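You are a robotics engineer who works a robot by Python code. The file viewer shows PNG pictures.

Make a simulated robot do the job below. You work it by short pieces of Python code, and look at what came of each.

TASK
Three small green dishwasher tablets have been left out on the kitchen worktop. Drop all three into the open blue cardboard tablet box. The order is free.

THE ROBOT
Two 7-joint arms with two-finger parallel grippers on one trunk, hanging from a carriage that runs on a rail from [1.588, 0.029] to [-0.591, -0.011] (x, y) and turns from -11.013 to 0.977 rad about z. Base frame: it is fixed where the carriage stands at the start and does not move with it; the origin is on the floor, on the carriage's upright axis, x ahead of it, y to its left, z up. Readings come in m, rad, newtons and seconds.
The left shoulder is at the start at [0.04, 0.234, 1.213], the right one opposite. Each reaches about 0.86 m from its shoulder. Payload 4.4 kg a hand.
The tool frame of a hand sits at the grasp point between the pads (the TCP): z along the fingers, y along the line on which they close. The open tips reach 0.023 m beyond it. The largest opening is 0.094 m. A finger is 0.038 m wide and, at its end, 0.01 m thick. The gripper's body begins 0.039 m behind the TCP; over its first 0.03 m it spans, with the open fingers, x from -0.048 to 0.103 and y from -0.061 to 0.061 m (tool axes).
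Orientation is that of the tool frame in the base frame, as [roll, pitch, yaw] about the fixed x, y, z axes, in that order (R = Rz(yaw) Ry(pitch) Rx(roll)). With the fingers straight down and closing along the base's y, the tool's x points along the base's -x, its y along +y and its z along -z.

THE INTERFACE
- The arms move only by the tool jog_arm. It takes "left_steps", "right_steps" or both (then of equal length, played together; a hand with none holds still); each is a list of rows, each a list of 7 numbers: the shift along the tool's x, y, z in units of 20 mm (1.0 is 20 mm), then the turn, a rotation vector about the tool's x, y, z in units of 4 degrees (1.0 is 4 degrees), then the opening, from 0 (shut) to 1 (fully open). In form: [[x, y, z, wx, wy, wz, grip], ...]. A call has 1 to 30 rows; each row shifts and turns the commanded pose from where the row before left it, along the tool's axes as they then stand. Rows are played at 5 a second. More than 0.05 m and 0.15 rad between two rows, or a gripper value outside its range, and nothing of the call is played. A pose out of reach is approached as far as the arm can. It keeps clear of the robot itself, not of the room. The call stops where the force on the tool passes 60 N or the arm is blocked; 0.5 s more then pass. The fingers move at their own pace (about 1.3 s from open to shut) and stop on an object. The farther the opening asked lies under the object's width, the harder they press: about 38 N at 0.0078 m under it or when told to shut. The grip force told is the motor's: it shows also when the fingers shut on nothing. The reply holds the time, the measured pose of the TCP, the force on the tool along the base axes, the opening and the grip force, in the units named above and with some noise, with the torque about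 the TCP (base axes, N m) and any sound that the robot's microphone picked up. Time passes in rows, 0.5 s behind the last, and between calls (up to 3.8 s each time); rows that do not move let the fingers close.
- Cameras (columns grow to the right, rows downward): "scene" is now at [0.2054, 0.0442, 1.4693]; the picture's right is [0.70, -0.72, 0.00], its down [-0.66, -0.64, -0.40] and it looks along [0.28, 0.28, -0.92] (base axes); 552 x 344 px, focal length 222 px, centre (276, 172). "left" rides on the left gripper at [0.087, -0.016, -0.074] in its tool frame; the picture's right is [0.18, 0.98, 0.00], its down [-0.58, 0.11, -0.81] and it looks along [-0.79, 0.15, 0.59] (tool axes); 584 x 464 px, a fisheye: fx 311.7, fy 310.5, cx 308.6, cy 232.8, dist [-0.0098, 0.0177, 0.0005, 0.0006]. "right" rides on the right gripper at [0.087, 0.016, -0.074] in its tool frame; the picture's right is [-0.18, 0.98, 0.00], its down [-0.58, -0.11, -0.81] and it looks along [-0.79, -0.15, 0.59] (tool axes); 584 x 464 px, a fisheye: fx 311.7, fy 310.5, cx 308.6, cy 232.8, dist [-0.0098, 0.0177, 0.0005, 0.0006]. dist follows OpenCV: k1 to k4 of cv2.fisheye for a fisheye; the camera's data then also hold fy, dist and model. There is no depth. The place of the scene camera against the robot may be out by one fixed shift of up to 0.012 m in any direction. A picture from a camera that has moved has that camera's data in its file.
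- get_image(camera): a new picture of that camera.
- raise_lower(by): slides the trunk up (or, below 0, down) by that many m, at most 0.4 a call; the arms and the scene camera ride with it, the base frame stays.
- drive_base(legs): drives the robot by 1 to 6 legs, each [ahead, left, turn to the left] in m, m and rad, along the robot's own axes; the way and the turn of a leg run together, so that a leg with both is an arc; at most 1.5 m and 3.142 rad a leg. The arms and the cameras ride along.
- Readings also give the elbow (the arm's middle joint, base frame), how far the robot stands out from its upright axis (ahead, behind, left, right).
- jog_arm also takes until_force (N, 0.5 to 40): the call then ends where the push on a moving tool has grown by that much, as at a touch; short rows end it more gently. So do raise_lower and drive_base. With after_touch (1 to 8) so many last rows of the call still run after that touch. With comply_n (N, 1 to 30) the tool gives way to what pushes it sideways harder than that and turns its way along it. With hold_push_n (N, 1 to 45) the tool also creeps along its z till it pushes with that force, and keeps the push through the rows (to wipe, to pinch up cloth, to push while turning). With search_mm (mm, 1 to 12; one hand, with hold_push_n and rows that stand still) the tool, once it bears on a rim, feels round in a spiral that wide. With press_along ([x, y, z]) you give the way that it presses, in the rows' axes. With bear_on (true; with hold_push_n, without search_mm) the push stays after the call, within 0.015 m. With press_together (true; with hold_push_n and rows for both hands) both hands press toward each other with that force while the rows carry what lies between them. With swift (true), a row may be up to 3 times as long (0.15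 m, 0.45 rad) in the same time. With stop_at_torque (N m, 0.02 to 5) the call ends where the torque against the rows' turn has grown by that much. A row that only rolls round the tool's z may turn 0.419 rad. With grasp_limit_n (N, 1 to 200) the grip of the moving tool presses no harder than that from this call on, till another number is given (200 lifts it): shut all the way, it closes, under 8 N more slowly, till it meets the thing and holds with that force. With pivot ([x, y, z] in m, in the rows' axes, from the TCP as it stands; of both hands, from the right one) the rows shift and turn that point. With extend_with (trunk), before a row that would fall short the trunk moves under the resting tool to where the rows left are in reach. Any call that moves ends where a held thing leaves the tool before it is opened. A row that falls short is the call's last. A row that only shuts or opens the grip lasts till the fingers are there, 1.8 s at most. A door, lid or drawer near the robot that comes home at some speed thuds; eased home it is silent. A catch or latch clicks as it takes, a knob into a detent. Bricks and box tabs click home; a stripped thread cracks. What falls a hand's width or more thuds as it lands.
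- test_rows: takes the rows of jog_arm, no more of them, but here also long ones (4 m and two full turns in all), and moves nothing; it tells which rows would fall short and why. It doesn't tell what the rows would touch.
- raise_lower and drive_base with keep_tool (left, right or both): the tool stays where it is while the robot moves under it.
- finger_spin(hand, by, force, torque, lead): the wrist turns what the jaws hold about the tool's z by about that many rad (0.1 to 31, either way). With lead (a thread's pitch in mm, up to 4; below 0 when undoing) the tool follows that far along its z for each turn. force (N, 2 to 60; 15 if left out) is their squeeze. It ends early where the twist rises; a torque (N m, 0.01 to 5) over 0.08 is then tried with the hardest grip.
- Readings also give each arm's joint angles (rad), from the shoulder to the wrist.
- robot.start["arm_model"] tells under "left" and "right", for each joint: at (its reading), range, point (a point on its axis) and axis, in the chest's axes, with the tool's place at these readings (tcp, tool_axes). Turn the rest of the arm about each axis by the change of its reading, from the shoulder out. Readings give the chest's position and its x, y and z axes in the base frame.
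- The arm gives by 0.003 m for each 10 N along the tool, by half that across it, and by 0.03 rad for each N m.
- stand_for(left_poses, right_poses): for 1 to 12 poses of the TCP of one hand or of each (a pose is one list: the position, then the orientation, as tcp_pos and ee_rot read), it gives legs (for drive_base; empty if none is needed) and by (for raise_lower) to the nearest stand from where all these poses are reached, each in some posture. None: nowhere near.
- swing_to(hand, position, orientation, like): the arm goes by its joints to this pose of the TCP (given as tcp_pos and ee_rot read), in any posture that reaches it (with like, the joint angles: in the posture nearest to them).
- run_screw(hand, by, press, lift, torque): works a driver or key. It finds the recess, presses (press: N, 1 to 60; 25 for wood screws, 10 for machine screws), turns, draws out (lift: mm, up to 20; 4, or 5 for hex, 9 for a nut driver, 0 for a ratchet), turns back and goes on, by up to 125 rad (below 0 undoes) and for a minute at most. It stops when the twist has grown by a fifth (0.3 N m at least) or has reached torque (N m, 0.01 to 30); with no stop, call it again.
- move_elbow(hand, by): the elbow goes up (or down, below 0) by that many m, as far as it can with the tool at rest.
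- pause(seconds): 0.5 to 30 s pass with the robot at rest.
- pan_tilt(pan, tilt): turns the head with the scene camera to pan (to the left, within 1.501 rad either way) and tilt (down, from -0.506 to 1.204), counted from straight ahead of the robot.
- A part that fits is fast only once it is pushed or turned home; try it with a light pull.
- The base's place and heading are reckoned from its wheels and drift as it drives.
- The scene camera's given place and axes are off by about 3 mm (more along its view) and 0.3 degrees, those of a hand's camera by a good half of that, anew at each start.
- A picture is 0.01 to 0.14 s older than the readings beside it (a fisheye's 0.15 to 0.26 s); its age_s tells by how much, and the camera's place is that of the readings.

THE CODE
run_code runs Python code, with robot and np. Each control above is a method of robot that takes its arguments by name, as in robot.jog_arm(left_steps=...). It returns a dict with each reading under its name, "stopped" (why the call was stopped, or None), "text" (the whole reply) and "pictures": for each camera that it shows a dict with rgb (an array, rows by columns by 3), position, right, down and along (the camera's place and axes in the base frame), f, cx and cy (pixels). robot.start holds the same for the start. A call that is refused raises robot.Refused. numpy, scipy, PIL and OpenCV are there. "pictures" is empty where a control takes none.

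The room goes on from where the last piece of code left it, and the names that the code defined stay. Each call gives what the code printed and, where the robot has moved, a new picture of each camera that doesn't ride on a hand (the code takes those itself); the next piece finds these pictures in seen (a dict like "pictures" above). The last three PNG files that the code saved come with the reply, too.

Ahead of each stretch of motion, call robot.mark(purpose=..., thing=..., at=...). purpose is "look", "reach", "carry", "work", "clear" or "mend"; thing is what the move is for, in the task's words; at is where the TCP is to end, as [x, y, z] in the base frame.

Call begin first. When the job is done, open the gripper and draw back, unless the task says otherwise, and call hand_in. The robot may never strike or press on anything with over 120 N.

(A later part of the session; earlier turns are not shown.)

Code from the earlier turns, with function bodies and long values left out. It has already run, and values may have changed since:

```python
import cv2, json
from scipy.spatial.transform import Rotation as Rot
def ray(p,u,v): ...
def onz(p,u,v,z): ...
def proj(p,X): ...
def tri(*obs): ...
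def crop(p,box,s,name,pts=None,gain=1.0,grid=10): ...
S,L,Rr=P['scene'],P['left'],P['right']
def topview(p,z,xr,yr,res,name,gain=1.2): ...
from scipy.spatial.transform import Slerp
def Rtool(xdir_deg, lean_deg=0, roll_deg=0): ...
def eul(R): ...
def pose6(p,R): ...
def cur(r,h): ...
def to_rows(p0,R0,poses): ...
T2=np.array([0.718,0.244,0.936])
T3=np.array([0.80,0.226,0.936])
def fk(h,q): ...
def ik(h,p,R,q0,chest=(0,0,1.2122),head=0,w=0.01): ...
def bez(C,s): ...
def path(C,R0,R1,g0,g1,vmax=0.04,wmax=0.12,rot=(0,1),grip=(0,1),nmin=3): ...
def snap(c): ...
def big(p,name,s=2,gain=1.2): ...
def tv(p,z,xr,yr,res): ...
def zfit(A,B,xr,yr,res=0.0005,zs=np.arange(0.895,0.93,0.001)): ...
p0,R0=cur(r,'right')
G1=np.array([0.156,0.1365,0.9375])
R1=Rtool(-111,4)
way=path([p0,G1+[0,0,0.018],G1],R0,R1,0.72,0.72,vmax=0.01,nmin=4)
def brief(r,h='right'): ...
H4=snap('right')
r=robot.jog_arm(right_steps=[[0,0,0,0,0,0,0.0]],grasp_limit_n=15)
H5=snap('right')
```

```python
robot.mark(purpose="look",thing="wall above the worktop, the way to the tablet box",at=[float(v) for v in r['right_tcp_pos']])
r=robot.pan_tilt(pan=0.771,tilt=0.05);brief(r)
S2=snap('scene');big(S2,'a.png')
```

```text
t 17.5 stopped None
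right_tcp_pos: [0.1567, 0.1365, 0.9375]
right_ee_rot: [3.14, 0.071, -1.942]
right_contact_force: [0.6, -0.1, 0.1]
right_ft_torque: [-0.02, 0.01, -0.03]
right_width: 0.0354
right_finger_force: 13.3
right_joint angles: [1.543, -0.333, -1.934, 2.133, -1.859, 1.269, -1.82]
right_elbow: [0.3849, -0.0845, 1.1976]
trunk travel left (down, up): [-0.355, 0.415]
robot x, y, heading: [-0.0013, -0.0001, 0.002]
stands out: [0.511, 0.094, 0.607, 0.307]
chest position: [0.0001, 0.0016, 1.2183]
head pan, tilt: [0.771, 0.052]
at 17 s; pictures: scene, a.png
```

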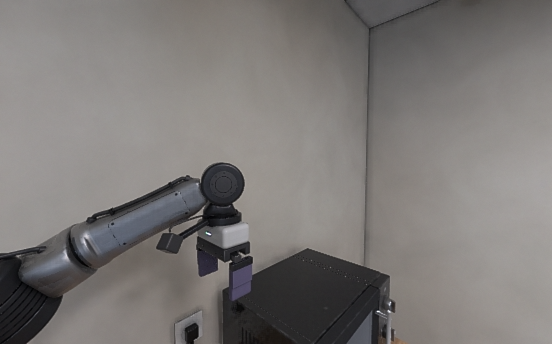

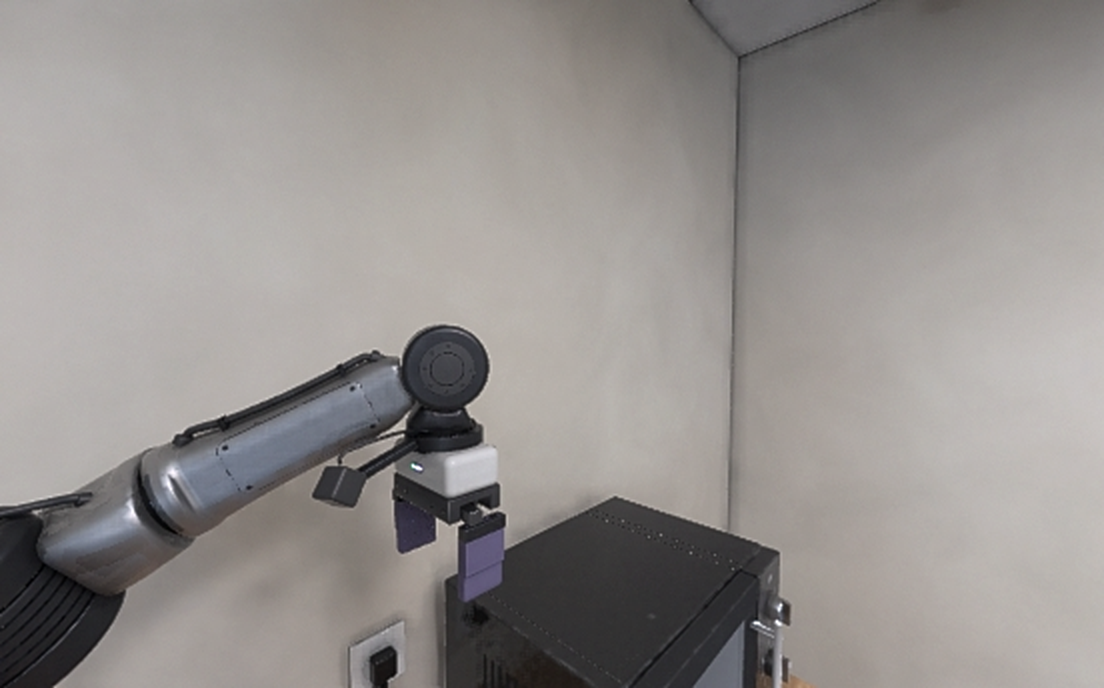

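```python
pl,Rl=cur(r,'left')
def boxpts(x0,x1,y0,y1,z0,z1): return [np.array([x,y,z]) for x in (x0,x1) for y in (y0,y1) for z in (z0,z1)]
pts=[proj(S2,pl+Rl@q) for q in boxpts(-0.032,0.032,-0.048,0.048,-0.095,-0.045)]+[proj(S2,pl+Rl@np.array(q)) for q in ([0.087,-0.016,-0.074],[0,0,-0.162],[0.019,-0.047,0.023],[-0.019,-0.047,0.023],[0.019,0.047,0.023])]
crop(S2,(140,150,280,310),6,'a.png',pts=pts,gain=1.5)
print('mw top front-left corner on x=0.613',[ (lambda o,d:o+d*(0.613-o[0])/d[0])(*ray(S,u,v)) for u,v in ((318,14),(308,7))])
print('mw far front top corner',[onz(S2,389,276,z) for z in (1.17,1.18,1.19)])
q=np.array(r['right_joint angles'])
for ch,hd in (((0.40,0.007,1.428),0.30),((0.42,0.007,1.428),0.33)):
    print(ch,hd);qq=q.copy()
    for p_,R_ in (((0.535,0.188,1.11),Rtool(-115.5,0)),(T2,Rtool(-120,15)),(T3,Rtool(-90,10)),(T3,Rtool(-98,10))):
        qq,e,pts=ik('right',p_,R_,qq,ch,hd);print(p_,qq.round(2),round(e,4),pts[3])
```

```text
mw top front-left corner on x=0.613 [array([0.613 , 0.3186, 1.1759]), array([0.613 , 0.3464, 1.1782])]
mw far front top corner [array([1.0618, 0.3187, 1.17  ]), array([1.0415, 0.3126, 1.18  ]), array([1.0212, 0.3066, 1.19  ])]
(0.4, 0.007, 1.428) 0.3
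(0.535, 0.188, 1.11) [ 1.45 -0.29 -1.99  2.03 -1.85  1.28 -1.58] 0.0 [0.7995 0.0254 1.3746]
[0.718 0.244 0.936] [ 1.24 -0.15 -2.25  1.46 -2.2   0.84 -1.86] 0.0001 [ 0.8087 -0.0264  1.2917]
[0.8   0.226 0.936] [ 1.26 -0.05 -2.19  1.29 -1.81  0.75 -2.88] 0.0004 [ 0.8277 -0.0588  1.2964]
[0.8   0.226 0.936] [ 1.25 -0.05 -2.18  1.29 -1.86  0.77 -2.7 ] 0.0001 [ 0.8273 -0.0592  1.295 ]
(0.42, 0.007, 1.428) 0.33
(0.535, 0.188, 1.11) [ 1.44 -0.31 -2.    2.05 -1.87  1.29 -1.51] 0.0001 [0.8119 0.0443 1.3701]
[0.718 0.244 0.936] [ 1.25 -0.15 -2.26  1.51 -2.24  0.87 -1.77] 0.0001 [ 0.83   -0.0145  1.2922]
[0.8   0.226 0.936] [ 1.29 -0.05 -2.25  1.36 -1.85  0.72 -2.74] 0.0004 [ 0.8536 -0.0461  1.3067]
[0.8   0.226 0.936] [ 1.28 -0.05 -2.24  1.37 -1.9   0.74 -2.57] 0.0001 [ 0.8532 -0.0472  1.3041]
at 17 s; pictures: a.png
```

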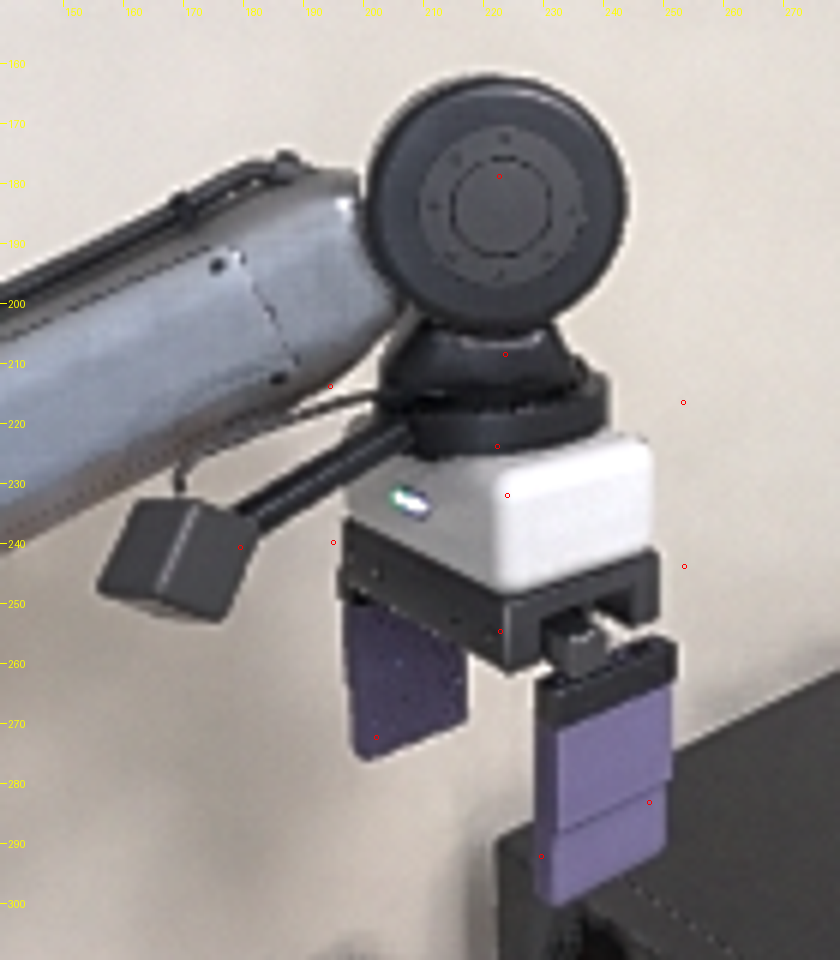

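```python
robot.mark(purpose="carry",thing="green dishwasher tablet (near one) to the blue tablet box",at=[0.535,0.188,1.108])
r=robot.pan_tilt(pan=0.6,tilt=1.2)
r=robot.raise_lower(by=0.21);brief(r)
H6=snap('right');S3=snap('scene')
if r['stopped'] is None and r['right_width']>0.03 and r['right_tcp_pos'][2]>1.138:
    r=robot.drive_base(legs=[[0.40,0.0066,0.0],[0,0,0.30]]);print(r['text'])
H7=snap('right');S4=snap('scene');L4=snap('left');big(H7,'a.png');big(S4,'b.png');big(L4,'c.png')
```

```text
t 22.4 stopped None
right_tcp_pos: [0.1573, 0.137, 1.1476]
right_ee_rot: [3.14, 0.071, -1.942]
right_contact_force: [-0.4, -0.1, 0.3]
right_ft_torque: [0.02, -0.02, 0.02]
right_width: 0.0354
right_finger_force: 13.0
right_joint angles: [1.546, -0.333, -1.929, 2.135, -1.855, 1.271, -1.82]
right_elbow: [0.3845, -0.0849, 1.408]
trunk travel left (down, up): [-0.565, 0.205]
robot x, y, heading: [-0.0013, -0.0001, 0.002]
stands out: [0.511, 0.094, 0.606, 0.307]
chest position: [0.0004, 0.0005, 1.4269]
head pan, tilt: [0.602, 1.199]
t: 26.0
left_tcp_pos: [0.7211, 0.5407, 1.5908]
left_ee_rot: [3.142, 0.0, -2.858]
left_contact_force: [0.5, 0.0, -0.5]
left_ft_torque: [0.02, 0.0, 0.0]
left_width: 0.0939
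left_finger_force: 0.0
left_joint angles: [2.501, 0.986, -1.979, 1.466, 2.028, -2.005, 0.476]
left_elbow: [0.4321, 0.5722, 1.6032]
right_tcp_pos: [0.5138, 0.1837, 1.1477]
right_ee_rot: [-3.141, 0.071, -1.654]
right_contact_force: [0.0, -0.4, -0.3]
right_ft_torque: [0.01, 0.03, 0.01]
right_width: 0.0354
right_finger_force: 13.4
right_joint angles: [1.548, -0.333, -1.929, 2.135, -1.854, 1.271, -1.822]
right_elbow: [0.7947, 0.0308, 1.4091]
trunk travel left (down, up): [-0.563, 0.207]
robot x, y, heading: [0.4015, 0.0093, 0.284]
stands out: [0.511, 0.094, 0.606, 0.307]
chest position: [0.4014, 0.0069, 1.4254]
chest axes: [[0.9596, 0.2812, 0.0001], [-0.2812, 0.9596, 0.0], [0.0, -0.0001, 1.0]]
head pan, tilt: [0.602, 1.199]
at 26 s; pictures: scene, a.png, b.png, c.png
```

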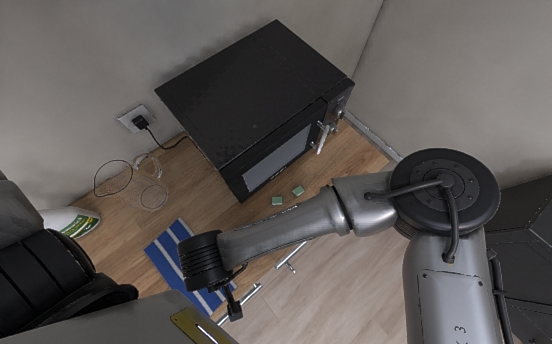

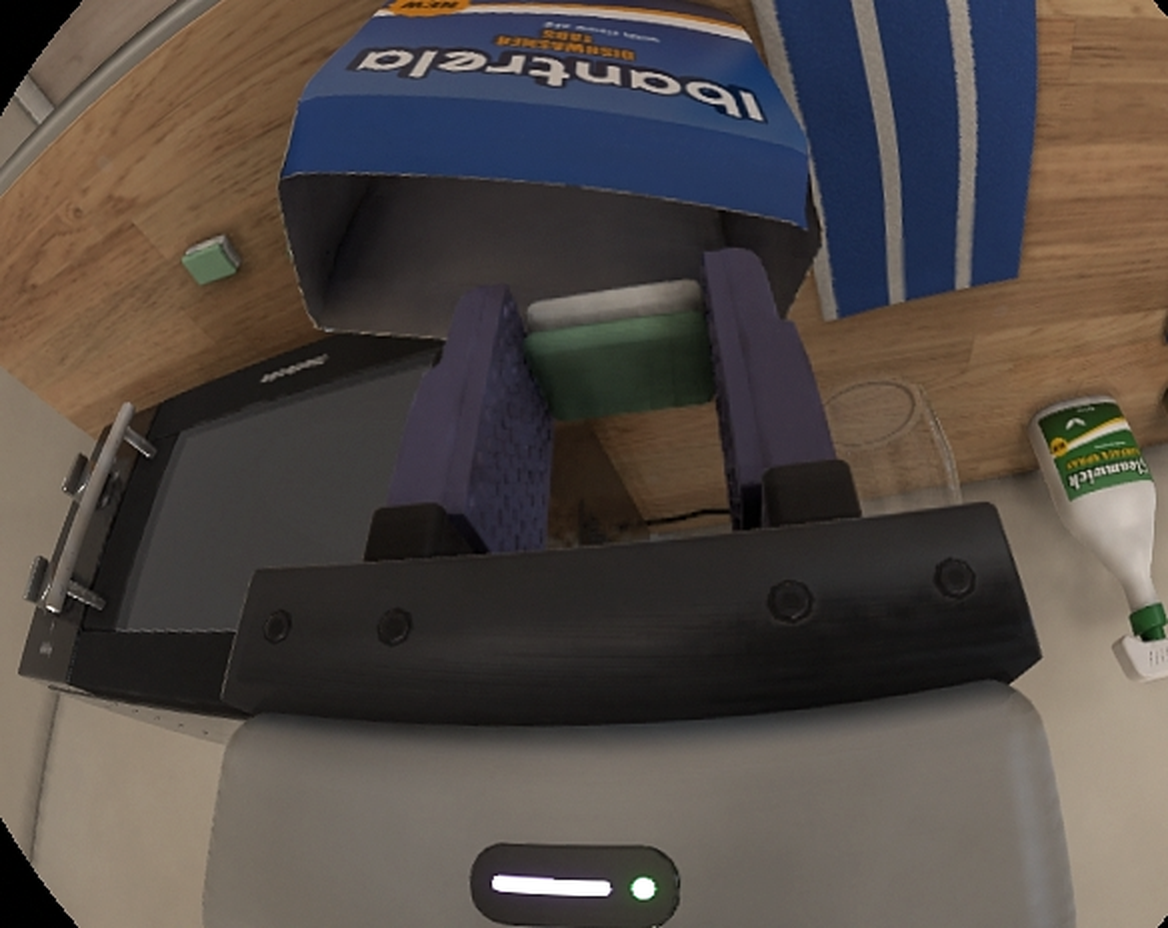

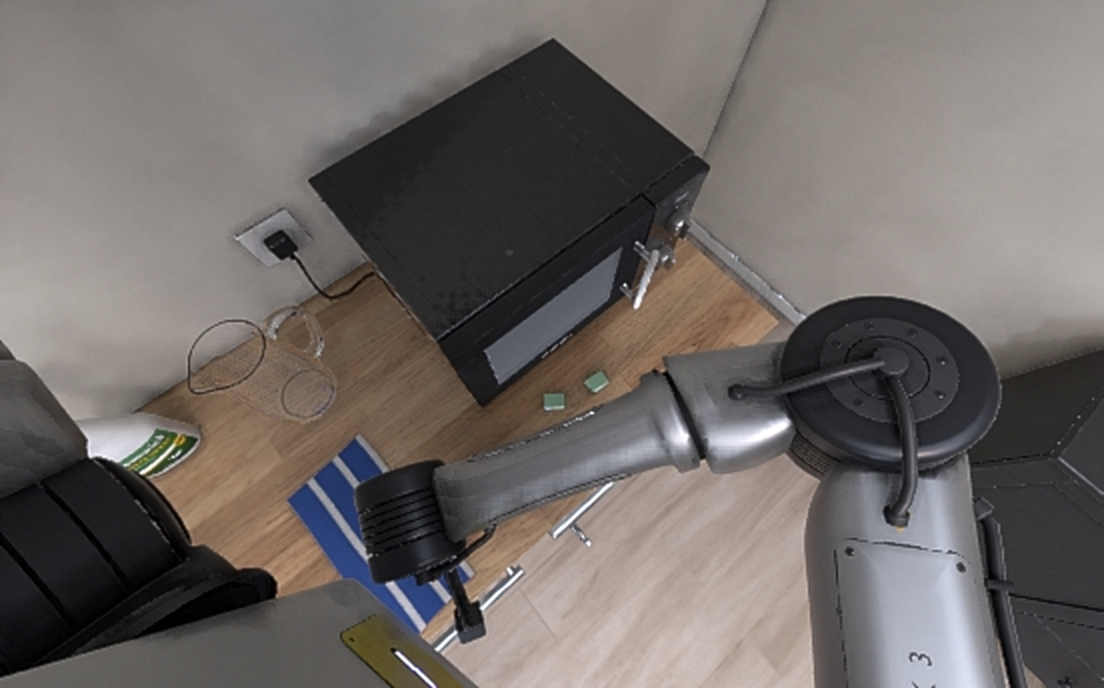

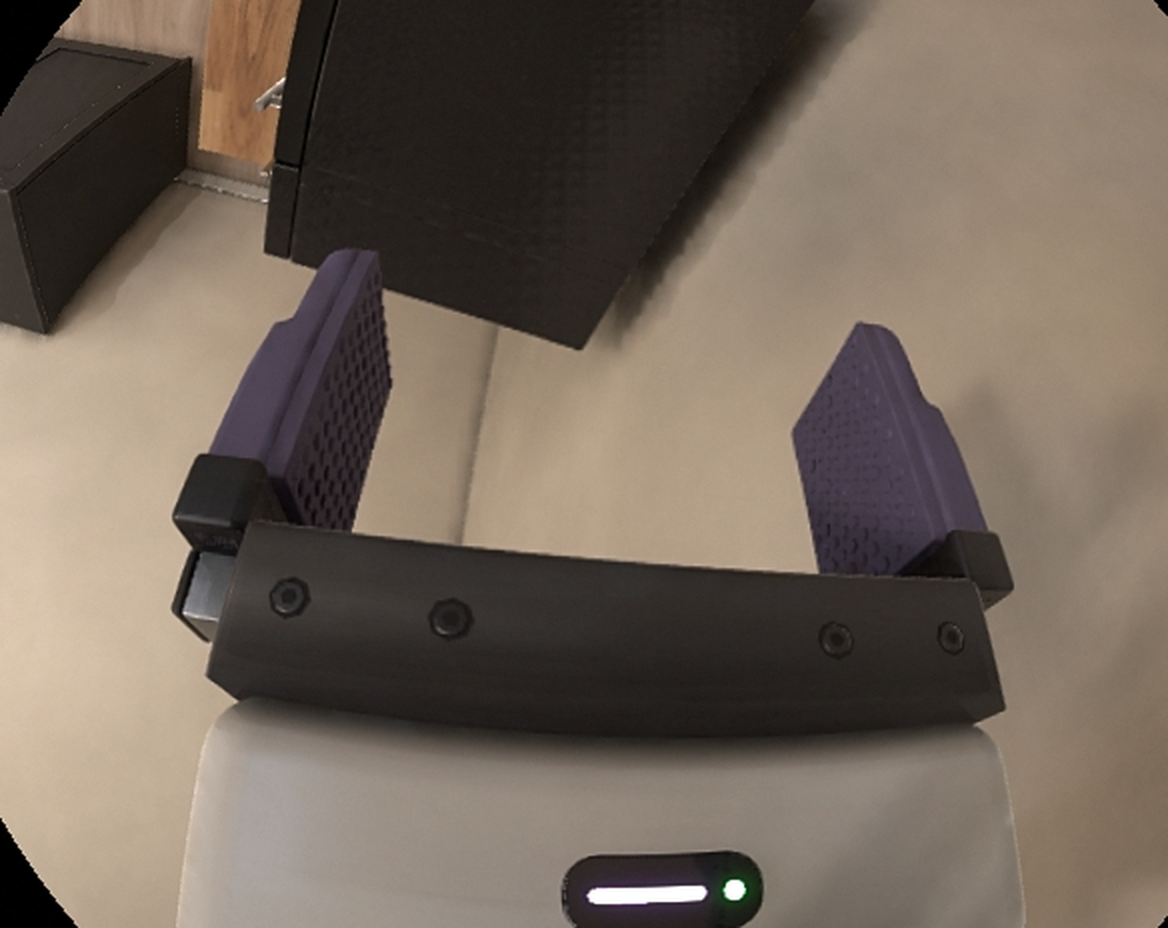

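```python
rim={'A':(402.5,113),'D':(140.5,88),'C':(158,163.5)}
for z in (1.085,1.09,1.095):
    print(z,{k:onz(H7,*v,z) for k,v in rim.items()})
print('T3',tri((H7,105.5,131),(S4,298,189.5)))
print('T2',onz(S4,276.5,199.5,0.925),'T3',onz(S4,298,189.5,0.925),onz(H7,105.5,131,0.925))
topview(H7,1.09,(0.44,0.64),(0.11,0.27),0.0002,'a.png',gain=1.5)
topview(S4,0.925,(0.56,0.95),(0.15,0.40),0.0004,'b.png',gain=1.4)
topview(H7,0.925,(0.74,0.86),(0.17,0.28),0.0002,'c.png',gain=1.4)
```

```text
1.085 {'A': array([0.466 , 0.1959, 1.085 ]), 'D': array([0.5887, 0.1387, 1.085 ]), 'C': array([0.6127, 0.1893, 1.085 ])}
1.09 {'A': array([0.4669, 0.192 , 1.09  ]), 'D': array([0.5849, 0.1369, 1.09  ]), 'C': array([0.6081, 0.1857, 1.09  ])}
1.095 {'A': array([0.4678, 0.1881, 1.095 ]), 'D': array([0.5812, 0.1352, 1.095 ]), 'C': array([0.6034, 0.182 , 1.095 ])}
T3 (array([0.7979, 0.2265, 0.9231]), [0.001149129826008993, 0.0011491298260089711])
T2 [0.7152 0.2472 0.925 ] T3 [0.797  0.2272 0.925 ] [0.7962 0.2245 0.925 ]
at 26 s; pictures: a.png, b.png, c.png
```

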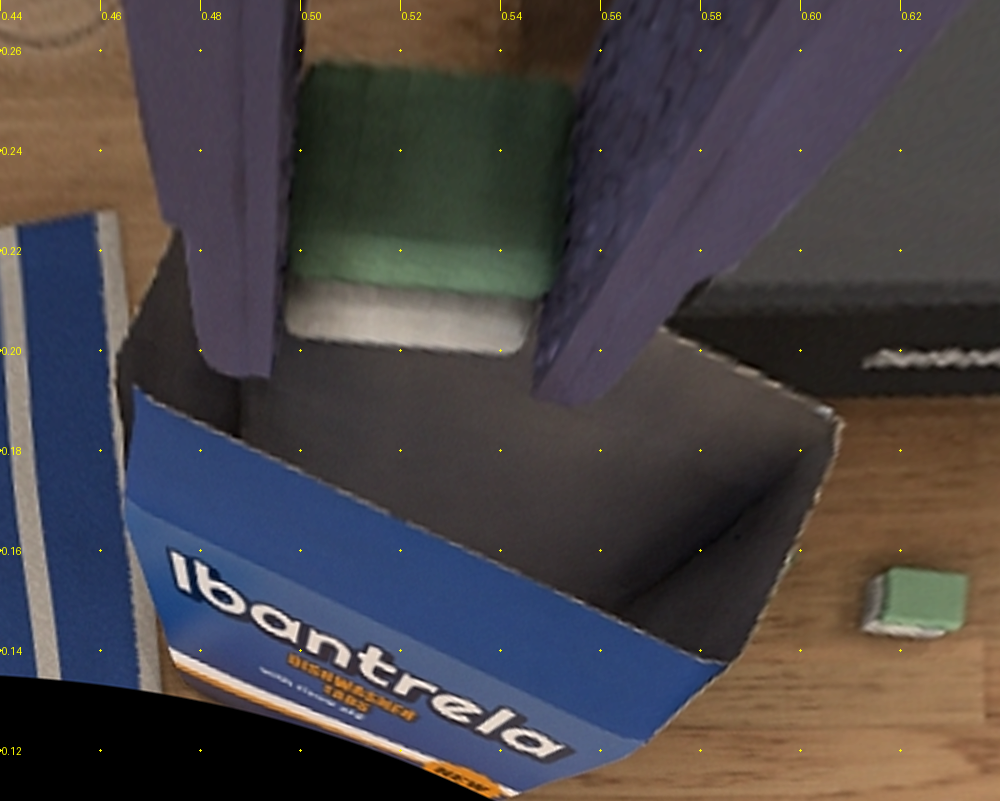

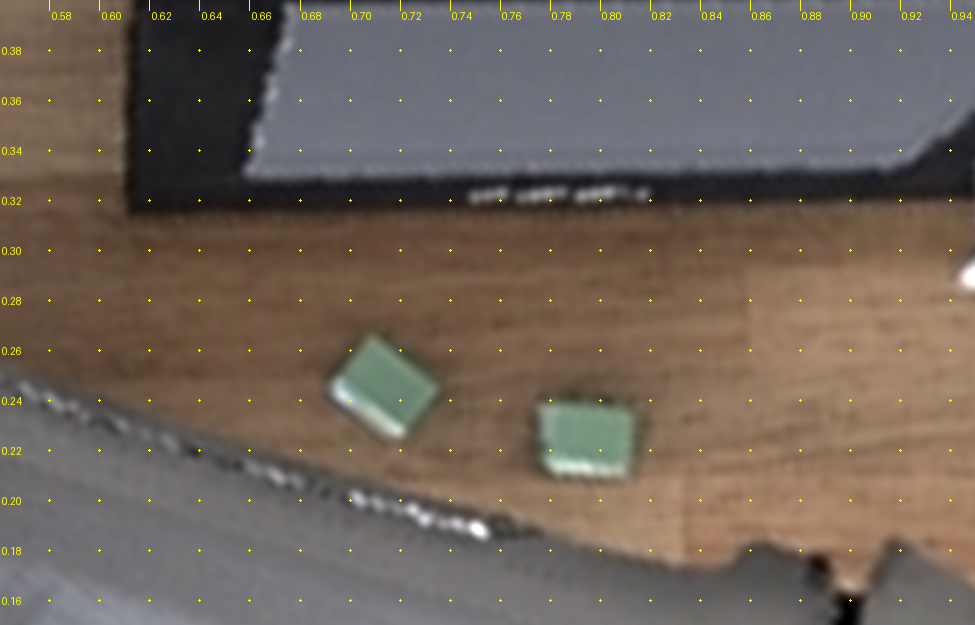

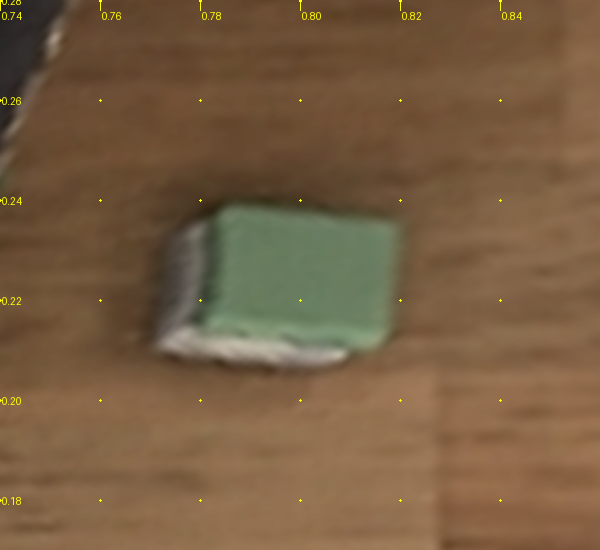

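```python
def go(r,way,h='right',**kw):
    p0,R0=cur(r,h);rows=to_rows(p0,R0,way)
    t=robot.test_rows(**{h+'_steps':rows})['text']
    if 'every row is in reach' not in t:
        print('NOT RUN:',t);return r
    r2=robot.jog_arm(**{h+'_steps':rows},**kw);brief(r2);return r2
DROP=np.array([0.537,0.188,1.097]);RD=Rtool(-115,0)
p0,R0=cur(r,'right')
way=path([p0,DROP+[0,0,0.05],DROP+[0,0,0.05],DROP],R0,RD,0,0,vmax=0.014,rot=(0,0.55))
print(len(way),[(w[0].round(3),round(np.degrees(eul(w[1])[2]))) for w in way])
robot.mark(purpose="carry",thing="green dishwasher tablet (near one) into the blue tablet box",at=[float(v) for v in DROP])
r=go(r,way)
H8=snap('right');big(H8,'a.png',gain=1.5)
```

```text
11 [(array([0.515, 0.184, 1.148]), -95), (array([0.52 , 0.185, 1.147]), -96), (array([0.527, 0.186, 1.147]), -101), (array([0.533, 0.187, 1.142]), -107), (array([0.536, 0.188, 1.135]), -113), (array([0.537, 0.188, 1.127]), -115), (array([0.537, 0.188, 1.118]), -115), (array([0.537, 0.188, 1.11 ]), -115), (array([0.537, 0.188, 1.103]), -115), (array([0.537, 0.188, 1.098]), -115), (array([0.537, 0.188, 1.097]), -115)]
t 28.5 stopped None
right_tcp_pos: [0.5372, 0.186, 1.0981]
right_ee_rot: [3.14, 0.004, -2.006]
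right_contact_force: [-0.1, 0.1, -0.9]
right_ft_torque: [-0.01, -0.01, -0.01]
right_width: 0.0354
right_finger_force: 13.5
right_joint angles: [1.396, -0.274, -1.99, 2.023, -1.897, 1.318, -1.616]
right_elbow: [0.7997, 0.0116, 1.3492]
right joints allow a turn about the tool's z of: [5.061, -1.396]
trunk travel left (down, up): [-0.563, 0.207]
robot x, y, heading: [0.4015, 0.0093, 0.286]
stands out: [0.511, 0.094, 0.605, 0.305]
chest position: [0.4021, 0.0072, 1.424]
head pan, tilt: [0.602, 1.199]
at 29 s; pictures: scene, a.png
```

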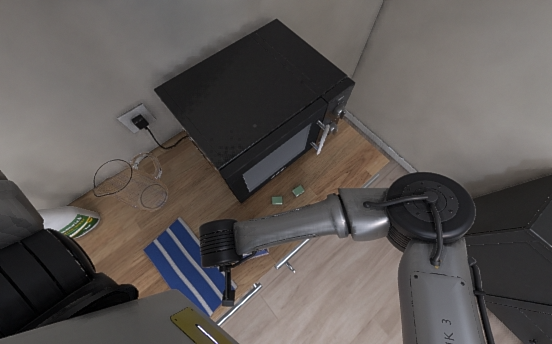

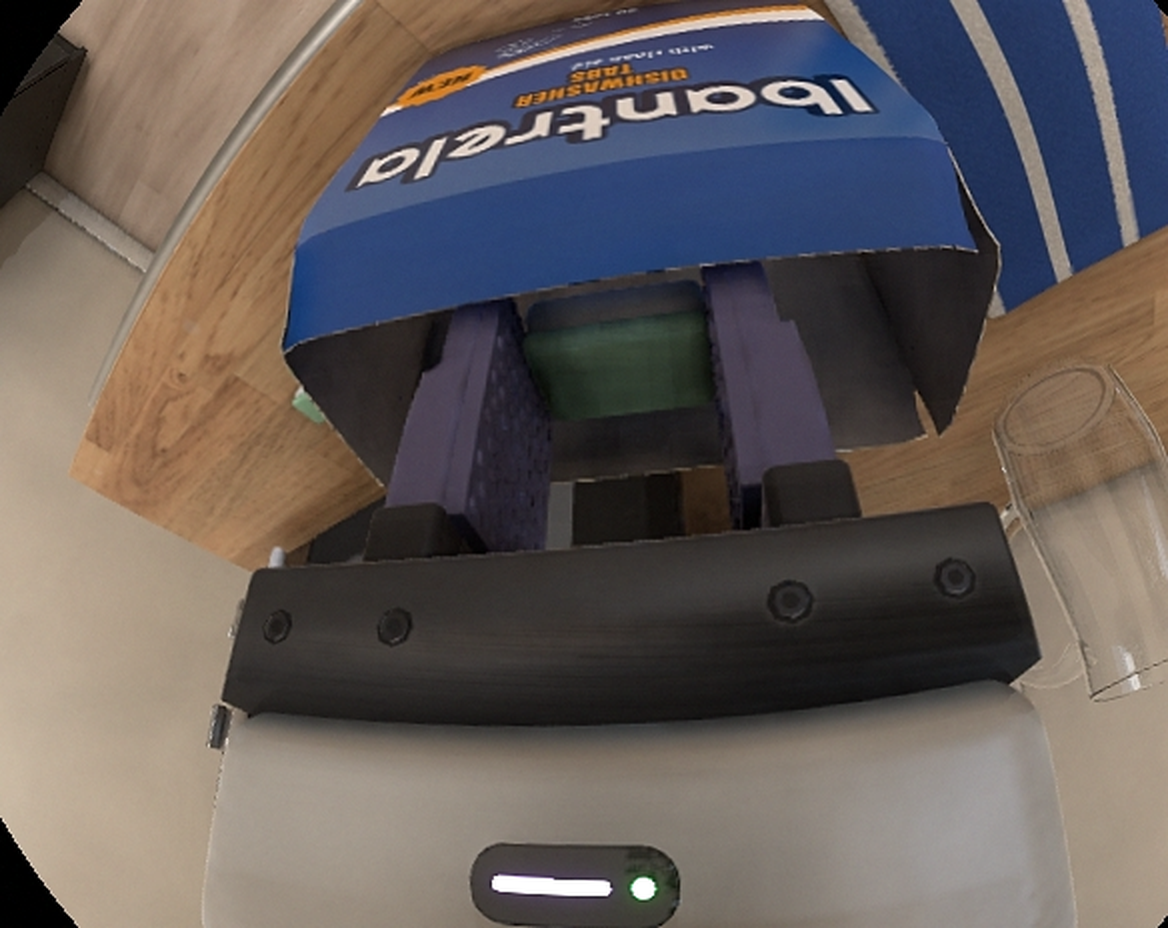

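```python
robot.mark(purpose="clear",thing="green dishwasher tablet (near one), let go in the blue tablet box",at=[0.537,0.188,1.098])
r=robot.jog_arm(right_steps=[[0,0,0,0,0,0,0.66]]);brief(r)
H9=snap('right');big(H9,'a.png',s=1,gain=1.6)
def grid(x,y,z,n=5): return np.array([[a,b,c] for a in np.linspace(*x,n) for b in np.linspace(*y,n) for c in np.linspace(*z,n)])
def sd_box(Pw,c,ang,h,z0,z1):
    u=np.array([np.cos(ang),np.sin(ang)]);v=np.array([-u[1],u[0]]);d=Pw[:,:2]-c
    q=np.stack([abs(d@u)-h[0],abs(d@v)-h[1],abs(Pw[:,2]-(z0+z1)/2)-(z1-z0)/2],1)
    return np.linalg.norm(np.maximum(q,0),axis=1)+np.minimum(q.max(1),0)
def clear(p,R,g):
    w=max(g*0.094,0.036)/2
    parts={'fing':(np.r_[grid((-.019,.019),(w,w+.014),(-.045,.028)),grid((-.019,.019),(-w-.014,-w),(-.045,.028))],0),
     'body':(grid((-.031,.031),(-.049,.049),(-.095,-.039)),0),'cam':(np.array([[.092,.016,-.078]]),0.024),
     'stalk':(np.linspace([.03,.01,-.105],[.087,.016,-.078],6),0.01),'wrist':(np.array([[0,0,-.162]]),0.062)}
    o={}
    for nm,f in (('box',lambda X:sd_box(X,np.array([0.536,0.188]),np.radians(-25),(0.071,0.037),0.91,1.091)),('mw',lambda X:sd_box(X,np.array([0.835,0.495]),0.018,(0.225,0.177),0.91,1.18))):
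        o[nm]=min((round(float(f(Q@R.T+p).min()-rad),3),k) for k,(Q,rad) in parts.items())
    return o
T2=np.array([0.716,0.246,0.9175])
def grasp_tcp(T,R,zt=0.9135):
    # finger-tip centre over the tablet centre; lowest tip corner at zt
    tip=np.array([T[0],T[1],zt+0.019*abs(R[2,0])]);return tip-R[:,2]*0.023
for xd in (-128,-120,-115):
    for lean in (5,10,15):
        R_=Rtool(xd,lean);print(xd,lean,grasp_tcp(T2,R_),clear(grasp_tcp(T2,R_),R_,0.66))
```

```text
t 29.5 stopped None
right_tcp_pos: [0.5371, 0.186, 1.0981]
right_ee_rot: [3.14, 0.004, -2.006]
right_contact_force: [0.1, -1.0, 0.0]
right_mean force: [0.16, 0.35, 0.03]
right_ft_torque: [0.0, 0.01, 0.03]
right_width: 0.0623
right_finger_force: 0.0
right_joint angles: [1.396, -0.274, -1.99, 2.025, -1.897, 1.318, -1.616]
right_elbow: [0.7997, 0.0116, 1.3492]
right joints allow a turn about the tool's z of: [5.061, -1.396]
trunk travel left (down, up): [-0.563, 0.207]
robot x, y, heading: [0.4015, 0.0093, 0.286]
stands out: [0.511, 0.094, 0.605, 0.305]
chest position: [0.4021, 0.0072, 1.4241]
head pan, tilt: [0.602, 1.199]
heard: thud
-128 5 [0.7148 0.2444 0.9381] {'box': (0.005, 'cam'), 'mw': (0.019, 'body')}
-128 10 [0.7135 0.2429 0.9394] {'box': (0.004, 'cam'), 'mw': (0.024, 'body')}
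-128 15 [0.7123 0.2413 0.9406] {'box': (0.002, 'cam'), 'mw': (0.026, 'fing')}
-120 5 [0.715  0.2443 0.9381] {'box': (0.019, 'cam'), 'mw': (0.022, 'wrist')}
-120 10 [0.714  0.2425 0.9394] {'box': (0.018, 'cam'), 'mw': (0.028, 'body')}
-120 15 [0.713  0.2408 0.9406] {'box': (0.015, 'wrist'), 'mw': (0.03, 'fing')}
-115 5 [0.7152 0.2442 0.9381] {'box': (0.028, 'cam'), 'mw': (0.022, 'wrist')}
-115 10 [0.7143 0.2424 0.9394] {'box': (0.028, 'cam'), 'mw': (0.031, 'body')}
-115 15 [0.7135 0.2406 0.9406] {'box': (0.019, 'wrist'), 'mw': (0.032, 'fing')}
at 30 s; pictures: scene, a.png
```

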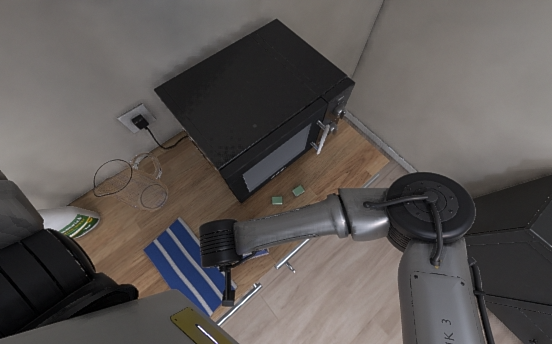

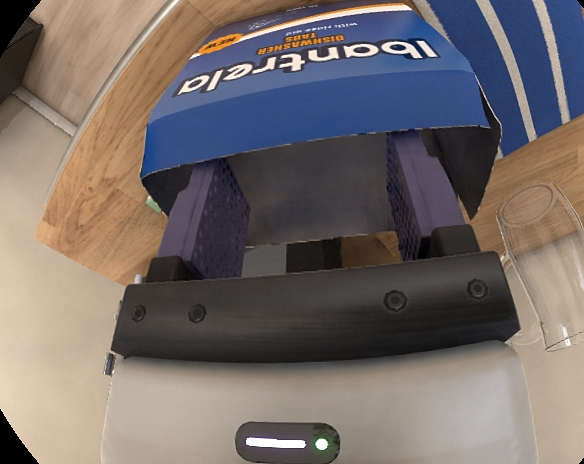

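```python
def dense(*segs): return np.vstack([[bez(C,s) for s in np.linspace(0,1,120)] for C in segs])
def path2(PP,R0,R1,g0,g1,vmax=0.035,wmax=0.12,rot=(0.2,0.8),grip=(0.2,0.8),a=0.3):
    al=np.r_[0,np.cumsum(np.linalg.norm(np.diff(PP,axis=0),axis=1)+1e-9)];Ln=al[-1]
    sl=Slerp([0,1],Rot.from_matrix([R0,R1]));sm=lambda x:(lambda y:y*y*(3-2*y))(float(np.clip(x,0,1)))
    def prof(t):
        v=1/(1-a);return v*t*t/(2*a) if t<a else (1-v*(1-t)**2/(2*a) if t>1-a else v*(t-a/2))
    for n in range(3,31):
        out=[]
        for i in range(1,n+1):
            f=prof(i/n);p=np.array([np.interp(f*Ln,al,PP[:,k]) for k in range(3)])
            out.append((p,sl(sm((f-rot[0])/(rot[1]-rot[0]))).as_matrix(),float(g0+(g1-g0)*np.clip((f-grip[0])/(grip[1]-grip[0]),0,1))))
        rr=np.array(to_rows(PP[0],R0,out))
        if np.linalg.norm(rr[:,:3],axis=1).max()*0.02<=vmax and np.linalg.norm(rr[:,3:6],axis=1).max()*np.radians(4)<=wmax: break
    return out
def show(way):
    for p,R,g in way: print(p.round(3),round(g,2),clear(p,R,g))
R2=Rtool(-118,9);G2=grasp_tcp(T2,R2);hov2=G2+[0,0,0.036]
p0,R0=cur(r,'right')
up=np.array([p0[0],p0[1],1.122]);dn=np.array([G2[0]+0.008,G2[1]-0.008,1.06])
PP=dense([p0,up],[up,up+[0,0,0.07],(dn[0]+0.006,dn[1]-0.012,1.20),dn],[dn,hov2+[0,0,0.03],hov2])
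way=path2(PP,R0,R2,0.66,0.66,rot=(0.15,0.55));show(way)
print(robot.test_rows(right_steps=to_rows(p0,R0,way+[(G2,R2,0.66)]))['text'])
```

```text
[0.537 0.186 1.102] 0.66 {'box': (-0.017, 'fing'), 'mw': (0.109, 'wrist')}
[0.537 0.186 1.113] 0.66 {'box': (-0.007, 'fing'), 'mw': (0.115, 'wrist')}
[0.538 0.186 1.131] 0.66 {'box': (0.012, 'fing'), 'mw': (0.117, 'body')}
[0.552 0.189 1.152] 0.66 {'box': (0.033, 'fing'), 'mw': (0.109, 'body')}
[0.58  0.195 1.166] 0.66 {'box': (0.047, 'fing'), 'mw': (0.096, 'body')}
[0.613 0.202 1.171] 0.66 {'box': (0.051, 'fing'), 'mw': (0.079, 'body')}
[0.647 0.209 1.167] 0.66 {'box': (0.048, 'fing'), 'mw': (0.064, 'fing')}
[0.678 0.217 1.153] 0.66 {'box': (0.049, 'fing'), 'mw': (0.055, 'body')}
[0.703 0.224 1.13 ] 0.66 {'box': (0.059, 'fing'), 'mw': (0.046, 'body')}
[0.718 0.23  1.099] 0.66 {'box': (0.066, 'body'), 'mw': (0.04, 'body')}
[0.722 0.234 1.065] 0.66 {'box': (0.044, 'cam'), 'mw': (0.036, 'body')}
[0.719 0.238 1.033] 0.66 {'box': (0.028, 'cam'), 'mw': (0.032, 'body')}
[0.716 0.241 1.008] 0.66 {'box': (0.024, 'cam'), 'mw': (0.029, 'body')}
[0.715 0.242 0.99 ] 0.66 {'box': (0.023, 'cam'), 'mw': (0.028, 'body')}
[0.714 0.243 0.979] 0.66 {'box': (0.022, 'cam'), 'mw': (0.028, 'body')}
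[0.714 0.243 0.975] 0.66 {'box': (0.022, 'cam'), 'mw': (0.028, 'body')}
every row is in reach
at 30 s; pictures: scene
```

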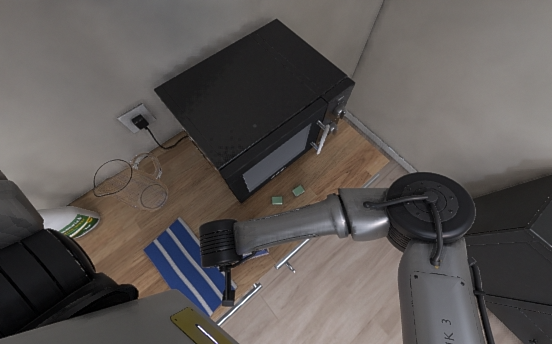

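```python
robot.mark(purpose="reach",thing="green dishwasher tablet (second, by the microwave)",at=[float(v) for v in G2])
r=go(r,way)
H10=snap('right');big(H10,'a.png')
topview(H10,0.925,(0.665,0.765),(0.20,0.29),0.0002,'b.png')
def find_tab(p,near,z=0.925,rad=0.04):
    res=0.0004;xr=(near[0]-rad,near[0]+rad);yr=(near[1]-rad,near[1]+rad)
    xs=np.arange(xr[0],xr[1],res);ys=np.arange(yr[1],yr[0],-res)
    uv=np.array([[proj(p,(x,y,z)) for x in xs] for y in ys],np.float32)
    a=cv2.remap(p['rgb'],uv[...,0],uv[...,1],cv2.INTER_LINEAR).astype(int)
    m=((a[...,1]>a[...,0]+4)&(a[...,1]>a[...,2]+4)).astype(np.uint8)
    m=cv2.morphologyEx(m,cv2.MORPH_OPEN,np.ones((5,5),np.uint8))
    cs,_=cv2.findContours(m,cv2.RETR_EXTERNAL,cv2.CHAIN_APPROX_NONE);c=max(cs,key=cv2.contourArea)
    (cx,cy),(w,h),an=cv2.minAreaRect(c)
    if w<h: w,h,an=h,w,an-90
    return np.array([xr[0]+cx*res,yr[1]-cy*res]),round(w*res,4),round(h*res,4),round(-an,1)
print(find_tab(H10,T2))
```

```text
t 33.0 stopped None
right_tcp_pos: [0.7133, 0.242, 0.9754]
right_ee_rot: [3.141, 0.154, -2.06]
right_contact_force: [-0.2, 0.4, 0.0]
right_ft_torque: [-0.01, -0.01, 0.0]
right_width: 0.0623
right_finger_force: 0.1
right_joint angles: [1.237, -0.112, -2.077, 1.518, -2.066, 1.033, -2.068]
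right_elbow: [0.8151, -0.0437, 1.2888]
right joints allow a turn about the tool's z of: [5.76, -1.047]
trunk travel left (down, up): [-0.563, 0.207]
robot x, y, heading: [0.4015, 0.0093, 0.286]
stands out: [0.511, 0.094, 0.605, 0.298]
chest position: [0.4021, 0.0072, 1.4241]
head pan, tilt: [0.602, 1.199]
(array([0.7161, 0.2452]), 0.0338, 0.0263, -37.6)
at 33 s; pictures: scene, a.png, b.png
```

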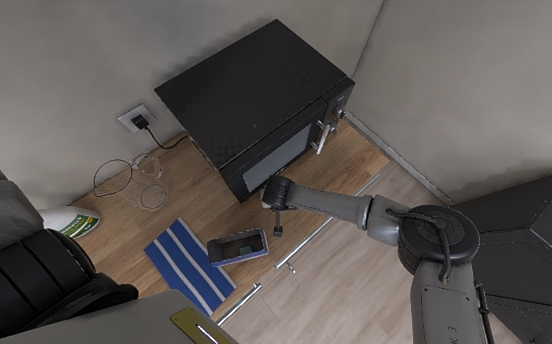

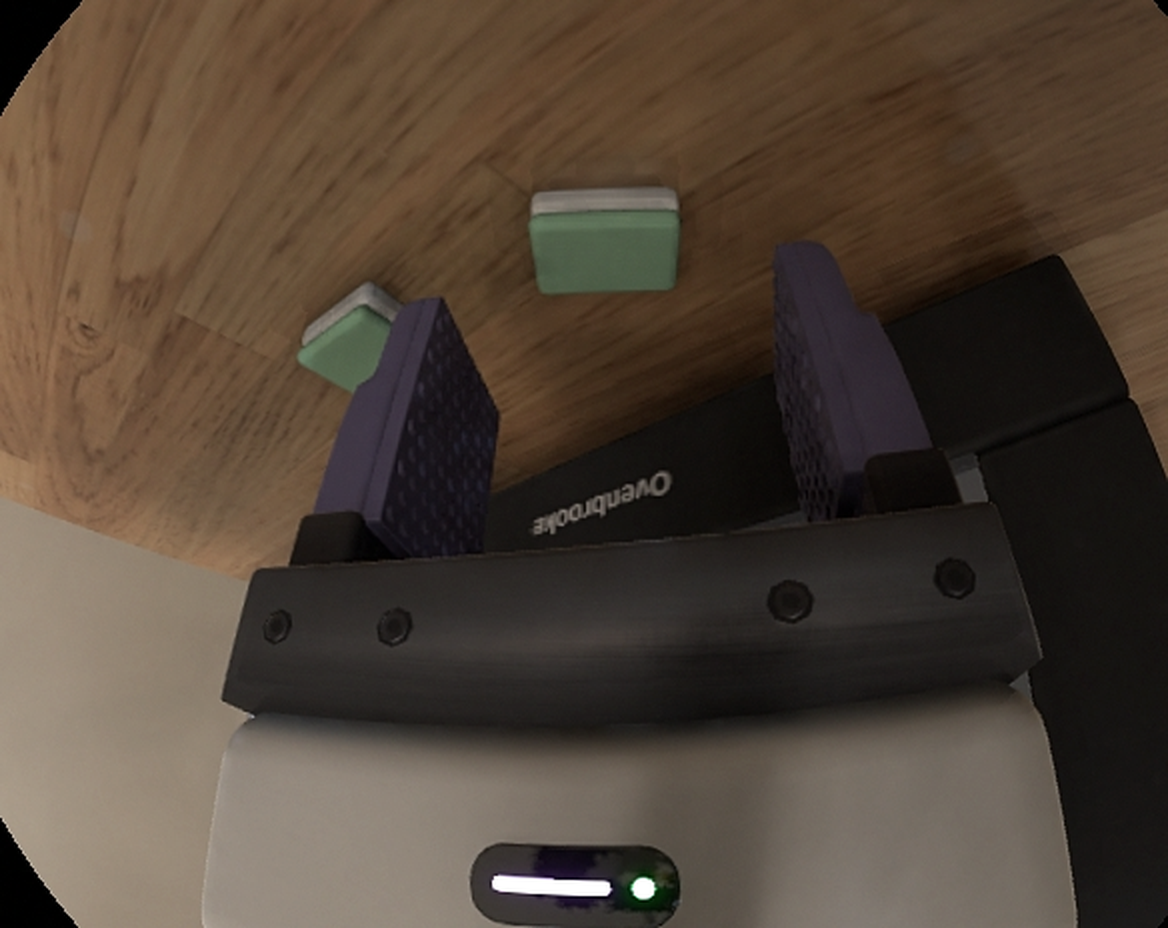

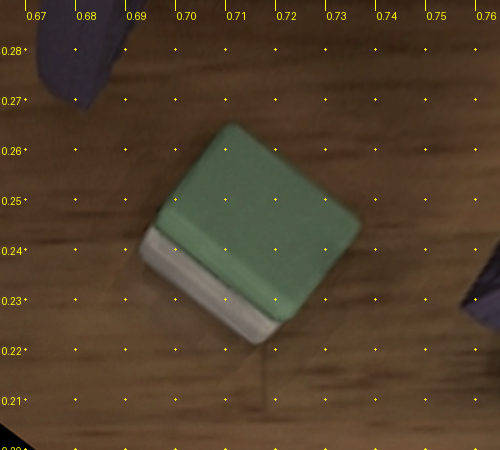

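```python
def pick(r,T,R,g=0.66):
    G=grasp_tcp(T,R);p0,R0=cur(r,'right')
    r=go(r,path([p0,G+[0,0,0.02],G],R0,R,g,g,vmax=0.012,nmin=4),until_force=6)
    H=snap('right');c,w,h,an=find_tab(H,T,rad=0.035);p,Rn=cur(r,'right')
    off=Rn.T@(np.array([c[0],c[1],0.9175])-p);print('tablet in tool frame',off,w,h,an)
    if r['stopped'] is None and abs(p[2]-G[2])<0.003 and abs(off[0])<0.009 and abs(off[1])<0.008:
        r=robot.jog_arm(right_steps=[[0,0,0,0,0,0,0.0]],grasp_limit_n=15);brief(r)
    else: print('NOT SHUT')
    return r
r=pick(r,np.array([0.7165,0.246]),Rtool(-119,9))
H11=snap('right');big(H11,'a.png')
```

```text
t 34.9 stopped None
right_tcp_pos: [0.7149, 0.2436, 0.9388]
right_ee_rot: [-3.142, 0.155, -2.078]
right_contact_force: [0.3, 0.3, -0.3]
right_ft_torque: [0.0, 0.0, 0.02]
right_width: 0.0623
right_finger_force: 0.1
right_joint angles: [1.171, -0.129, -2.11, 1.419, -2.094, 0.986, -2.086]
right_elbow: [0.8037, -0.0395, 1.2679]
right joints allow a turn about the tool's z of: [5.76, -1.047]
trunk travel left (down, up): [-0.563, 0.207]
robot x, y, heading: [0.4015, 0.0093, 0.286]
stands out: [0.511, 0.094, 0.605, 0.299]
chest position: [0.402, 0.0072, 1.424]
head pan, tilt: [0.602, 1.199]
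tablet in tool frame [ 0.004  -0.0009  0.0209] 0.033 0.0274 -37.7
t 36.9 stopped None
right_tcp_pos: [0.7149, 0.2437, 0.9387]
right_ee_rot: [-3.139, 0.154, -2.077]
right_contact_force: [0.3, 0.1, -0.1]
right_mean force: [0.04, 0.1, -0.04]
right_ft_torque: [0.0, -0.02, -0.03]
right_width: 0.0384
right_finger_force: 13.0
right_joint angles: [1.171, -0.129, -2.11, 1.417, -2.094, 0.986, -2.086]
right_elbow: [0.8037, -0.0395, 1.2679]
right joints allow a turn about the tool's z of: [5.76, -1.047]
trunk travel left (down, up): [-0.563, 0.207]
robot x, y, heading: [0.4015, 0.0093, 0.286]
stands out: [0.511, 0.094, 0.605, 0.299]
chest position: [0.4021, 0.0072, 1.4241]
head pan, tilt: [0.602, 1.199]
at 37 s; pictures: scene, a.png
```

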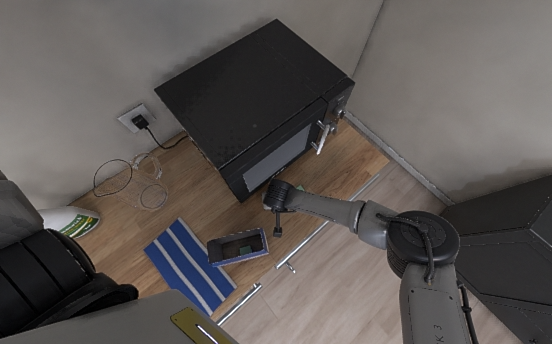

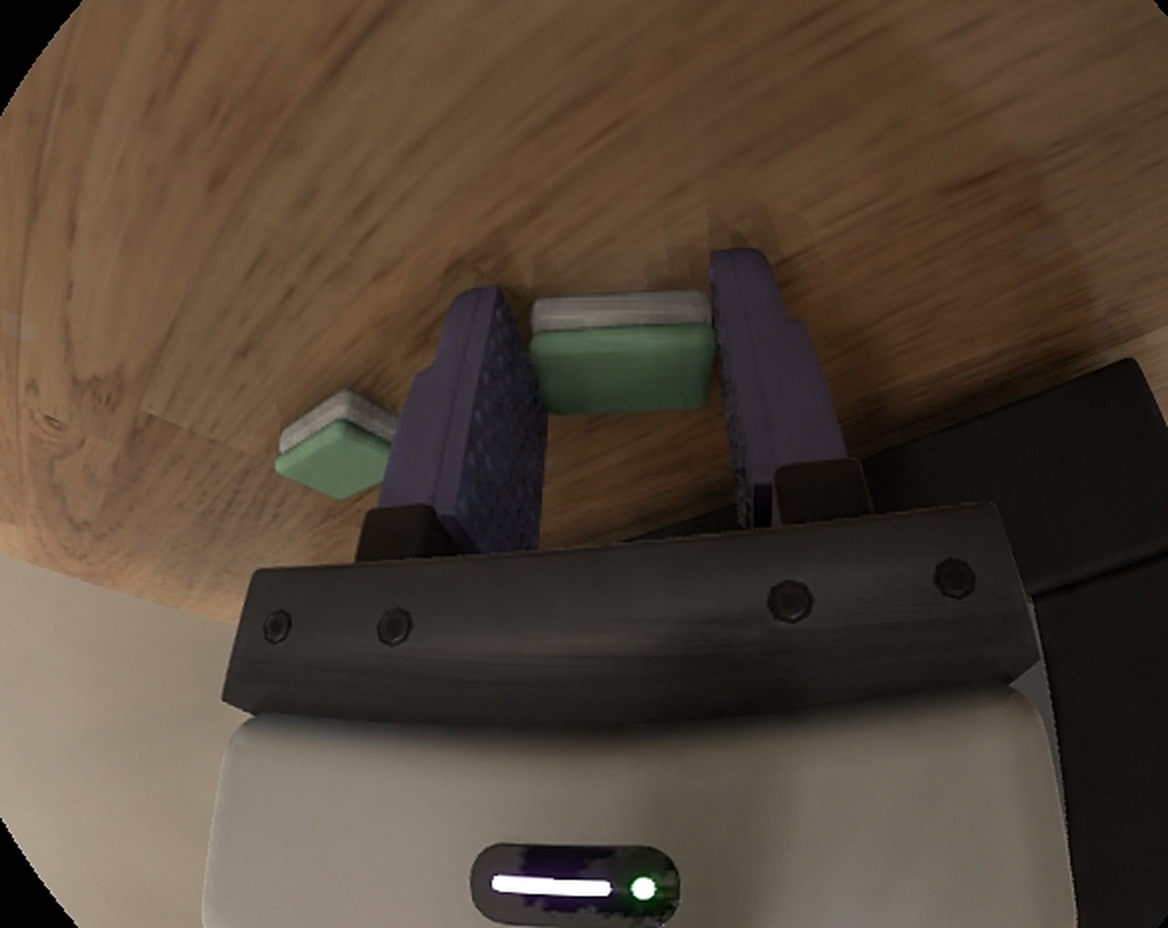

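```python
RIM=[np.array(v) for v in ([0.4669,0.192,1.09],[0.585,0.137,1.09],[0.608,0.186,1.09],[0.49,0.241,1.09])]
p0,R0=cur(r,'right')
ov=np.array([0.5375,0.189,1.132])
dn=np.array([p0[0]+0.008,p0[1]-0.008,1.05])
PP=dense([p0,p0+[0,0,0.05],dn],[dn,(dn[0]+0.008,dn[1]-0.012,1.19),ov+[0.01,0,0.05],ov])
way=path2(PP,R0,RD,0,0,rot=(0.45,0.9));show(way)
robot.mark(purpose="carry",thing="green dishwasher tablet (second) into the blue tablet box",at=[float(v) for v in DROP])
r=go(r,way)
H12=snap('right');crop(H12,(80,0,540,300),2,'a.png',pts=[proj(H12,q) for q in RIM],gain=1.5,grid=50)
```

```text
[0.715 0.244 0.942] 0.0 {'box': (0.02, 'cam'), 'mw': (0.026, 'body')}
[0.715 0.244 0.953] 0.0 {'box': (0.02, 'cam'), 'mw': (0.026, 'body')}
[0.716 0.243 0.971] 0.0 {'box': (0.021, 'cam'), 'mw': (0.027, 'body')}
[0.717 0.241 0.996] 0.0 {'box': (0.023, 'cam'), 'mw': (0.029, 'body')}
[0.72  0.238 1.028] 0.0 {'box': (0.027, 'cam'), 'mw': (0.032, 'body')}
[0.723 0.235 1.062] 0.0 {'box': (0.041, 'cam'), 'mw': (0.035, 'body')}
[0.718 0.23  1.095] 0.0 {'box': (0.061, 'cam'), 'mw': (0.04, 'body')}
[0.702 0.224 1.125] 0.0 {'box': (0.062, 'fing'), 'mw': (0.045, 'body')}
[0.677 0.217 1.147] 0.0 {'box': (0.045, 'fing'), 'mw': (0.052, 'body')}
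[0.646 0.21  1.16 ] 0.0 {'box': (0.042, 'fing'), 'mw': (0.061, 'body')}
[0.613 0.203 1.165] 0.0 {'box': (0.045, 'fing'), 'mw': (0.075, 'body')}
[0.582 0.197 1.162] 0.0 {'box': (0.043, 'fing'), 'mw': (0.092, 'body')}
[0.558 0.192 1.155] 0.0 {'box': (0.036, 'fing'), 'mw': (0.103, 'body')}
[0.544 0.19  1.144] 0.0 {'box': (0.025, 'fing'), 'mw': (0.111, 'body')}
[0.538 0.189 1.135] 0.0 {'box': (0.016, 'fing'), 'mw': (0.114, 'body')}
[0.538 0.189 1.132] 0.0 {'box': (0.013, 'fing'), 'mw': (0.115, 'body')}
t 40.5 stopped None
right_tcp_pos: [0.537, 0.1886, 1.1303]
right_ee_rot: [3.141, 0.006, -2.005]
right_contact_force: [-1.0, 0.3, 0.1]
right_ft_torque: [0.03, 0.04, 0.0]
right_width: 0.0384
right_finger_force: 13.1
right_joint angles: [1.431, -0.269, -1.916, 2.054, -1.843, 1.365, -1.618]
right_elbow: [0.8007, 0.0139, 1.367]
right joints allow a turn about the tool's z of: [4.887, -1.396]
trunk travel left (down, up): [-0.563, 0.207]
robot x, y, heading: [0.4015, 0.0093, 0.286]
stands out: [0.511, 0.094, 0.606, 0.305]
chest position: [0.4004, 0.0073, 1.426]
head pan, tilt: [0.602, 1.199]
at 41 s; pictures: scene, a.png
```

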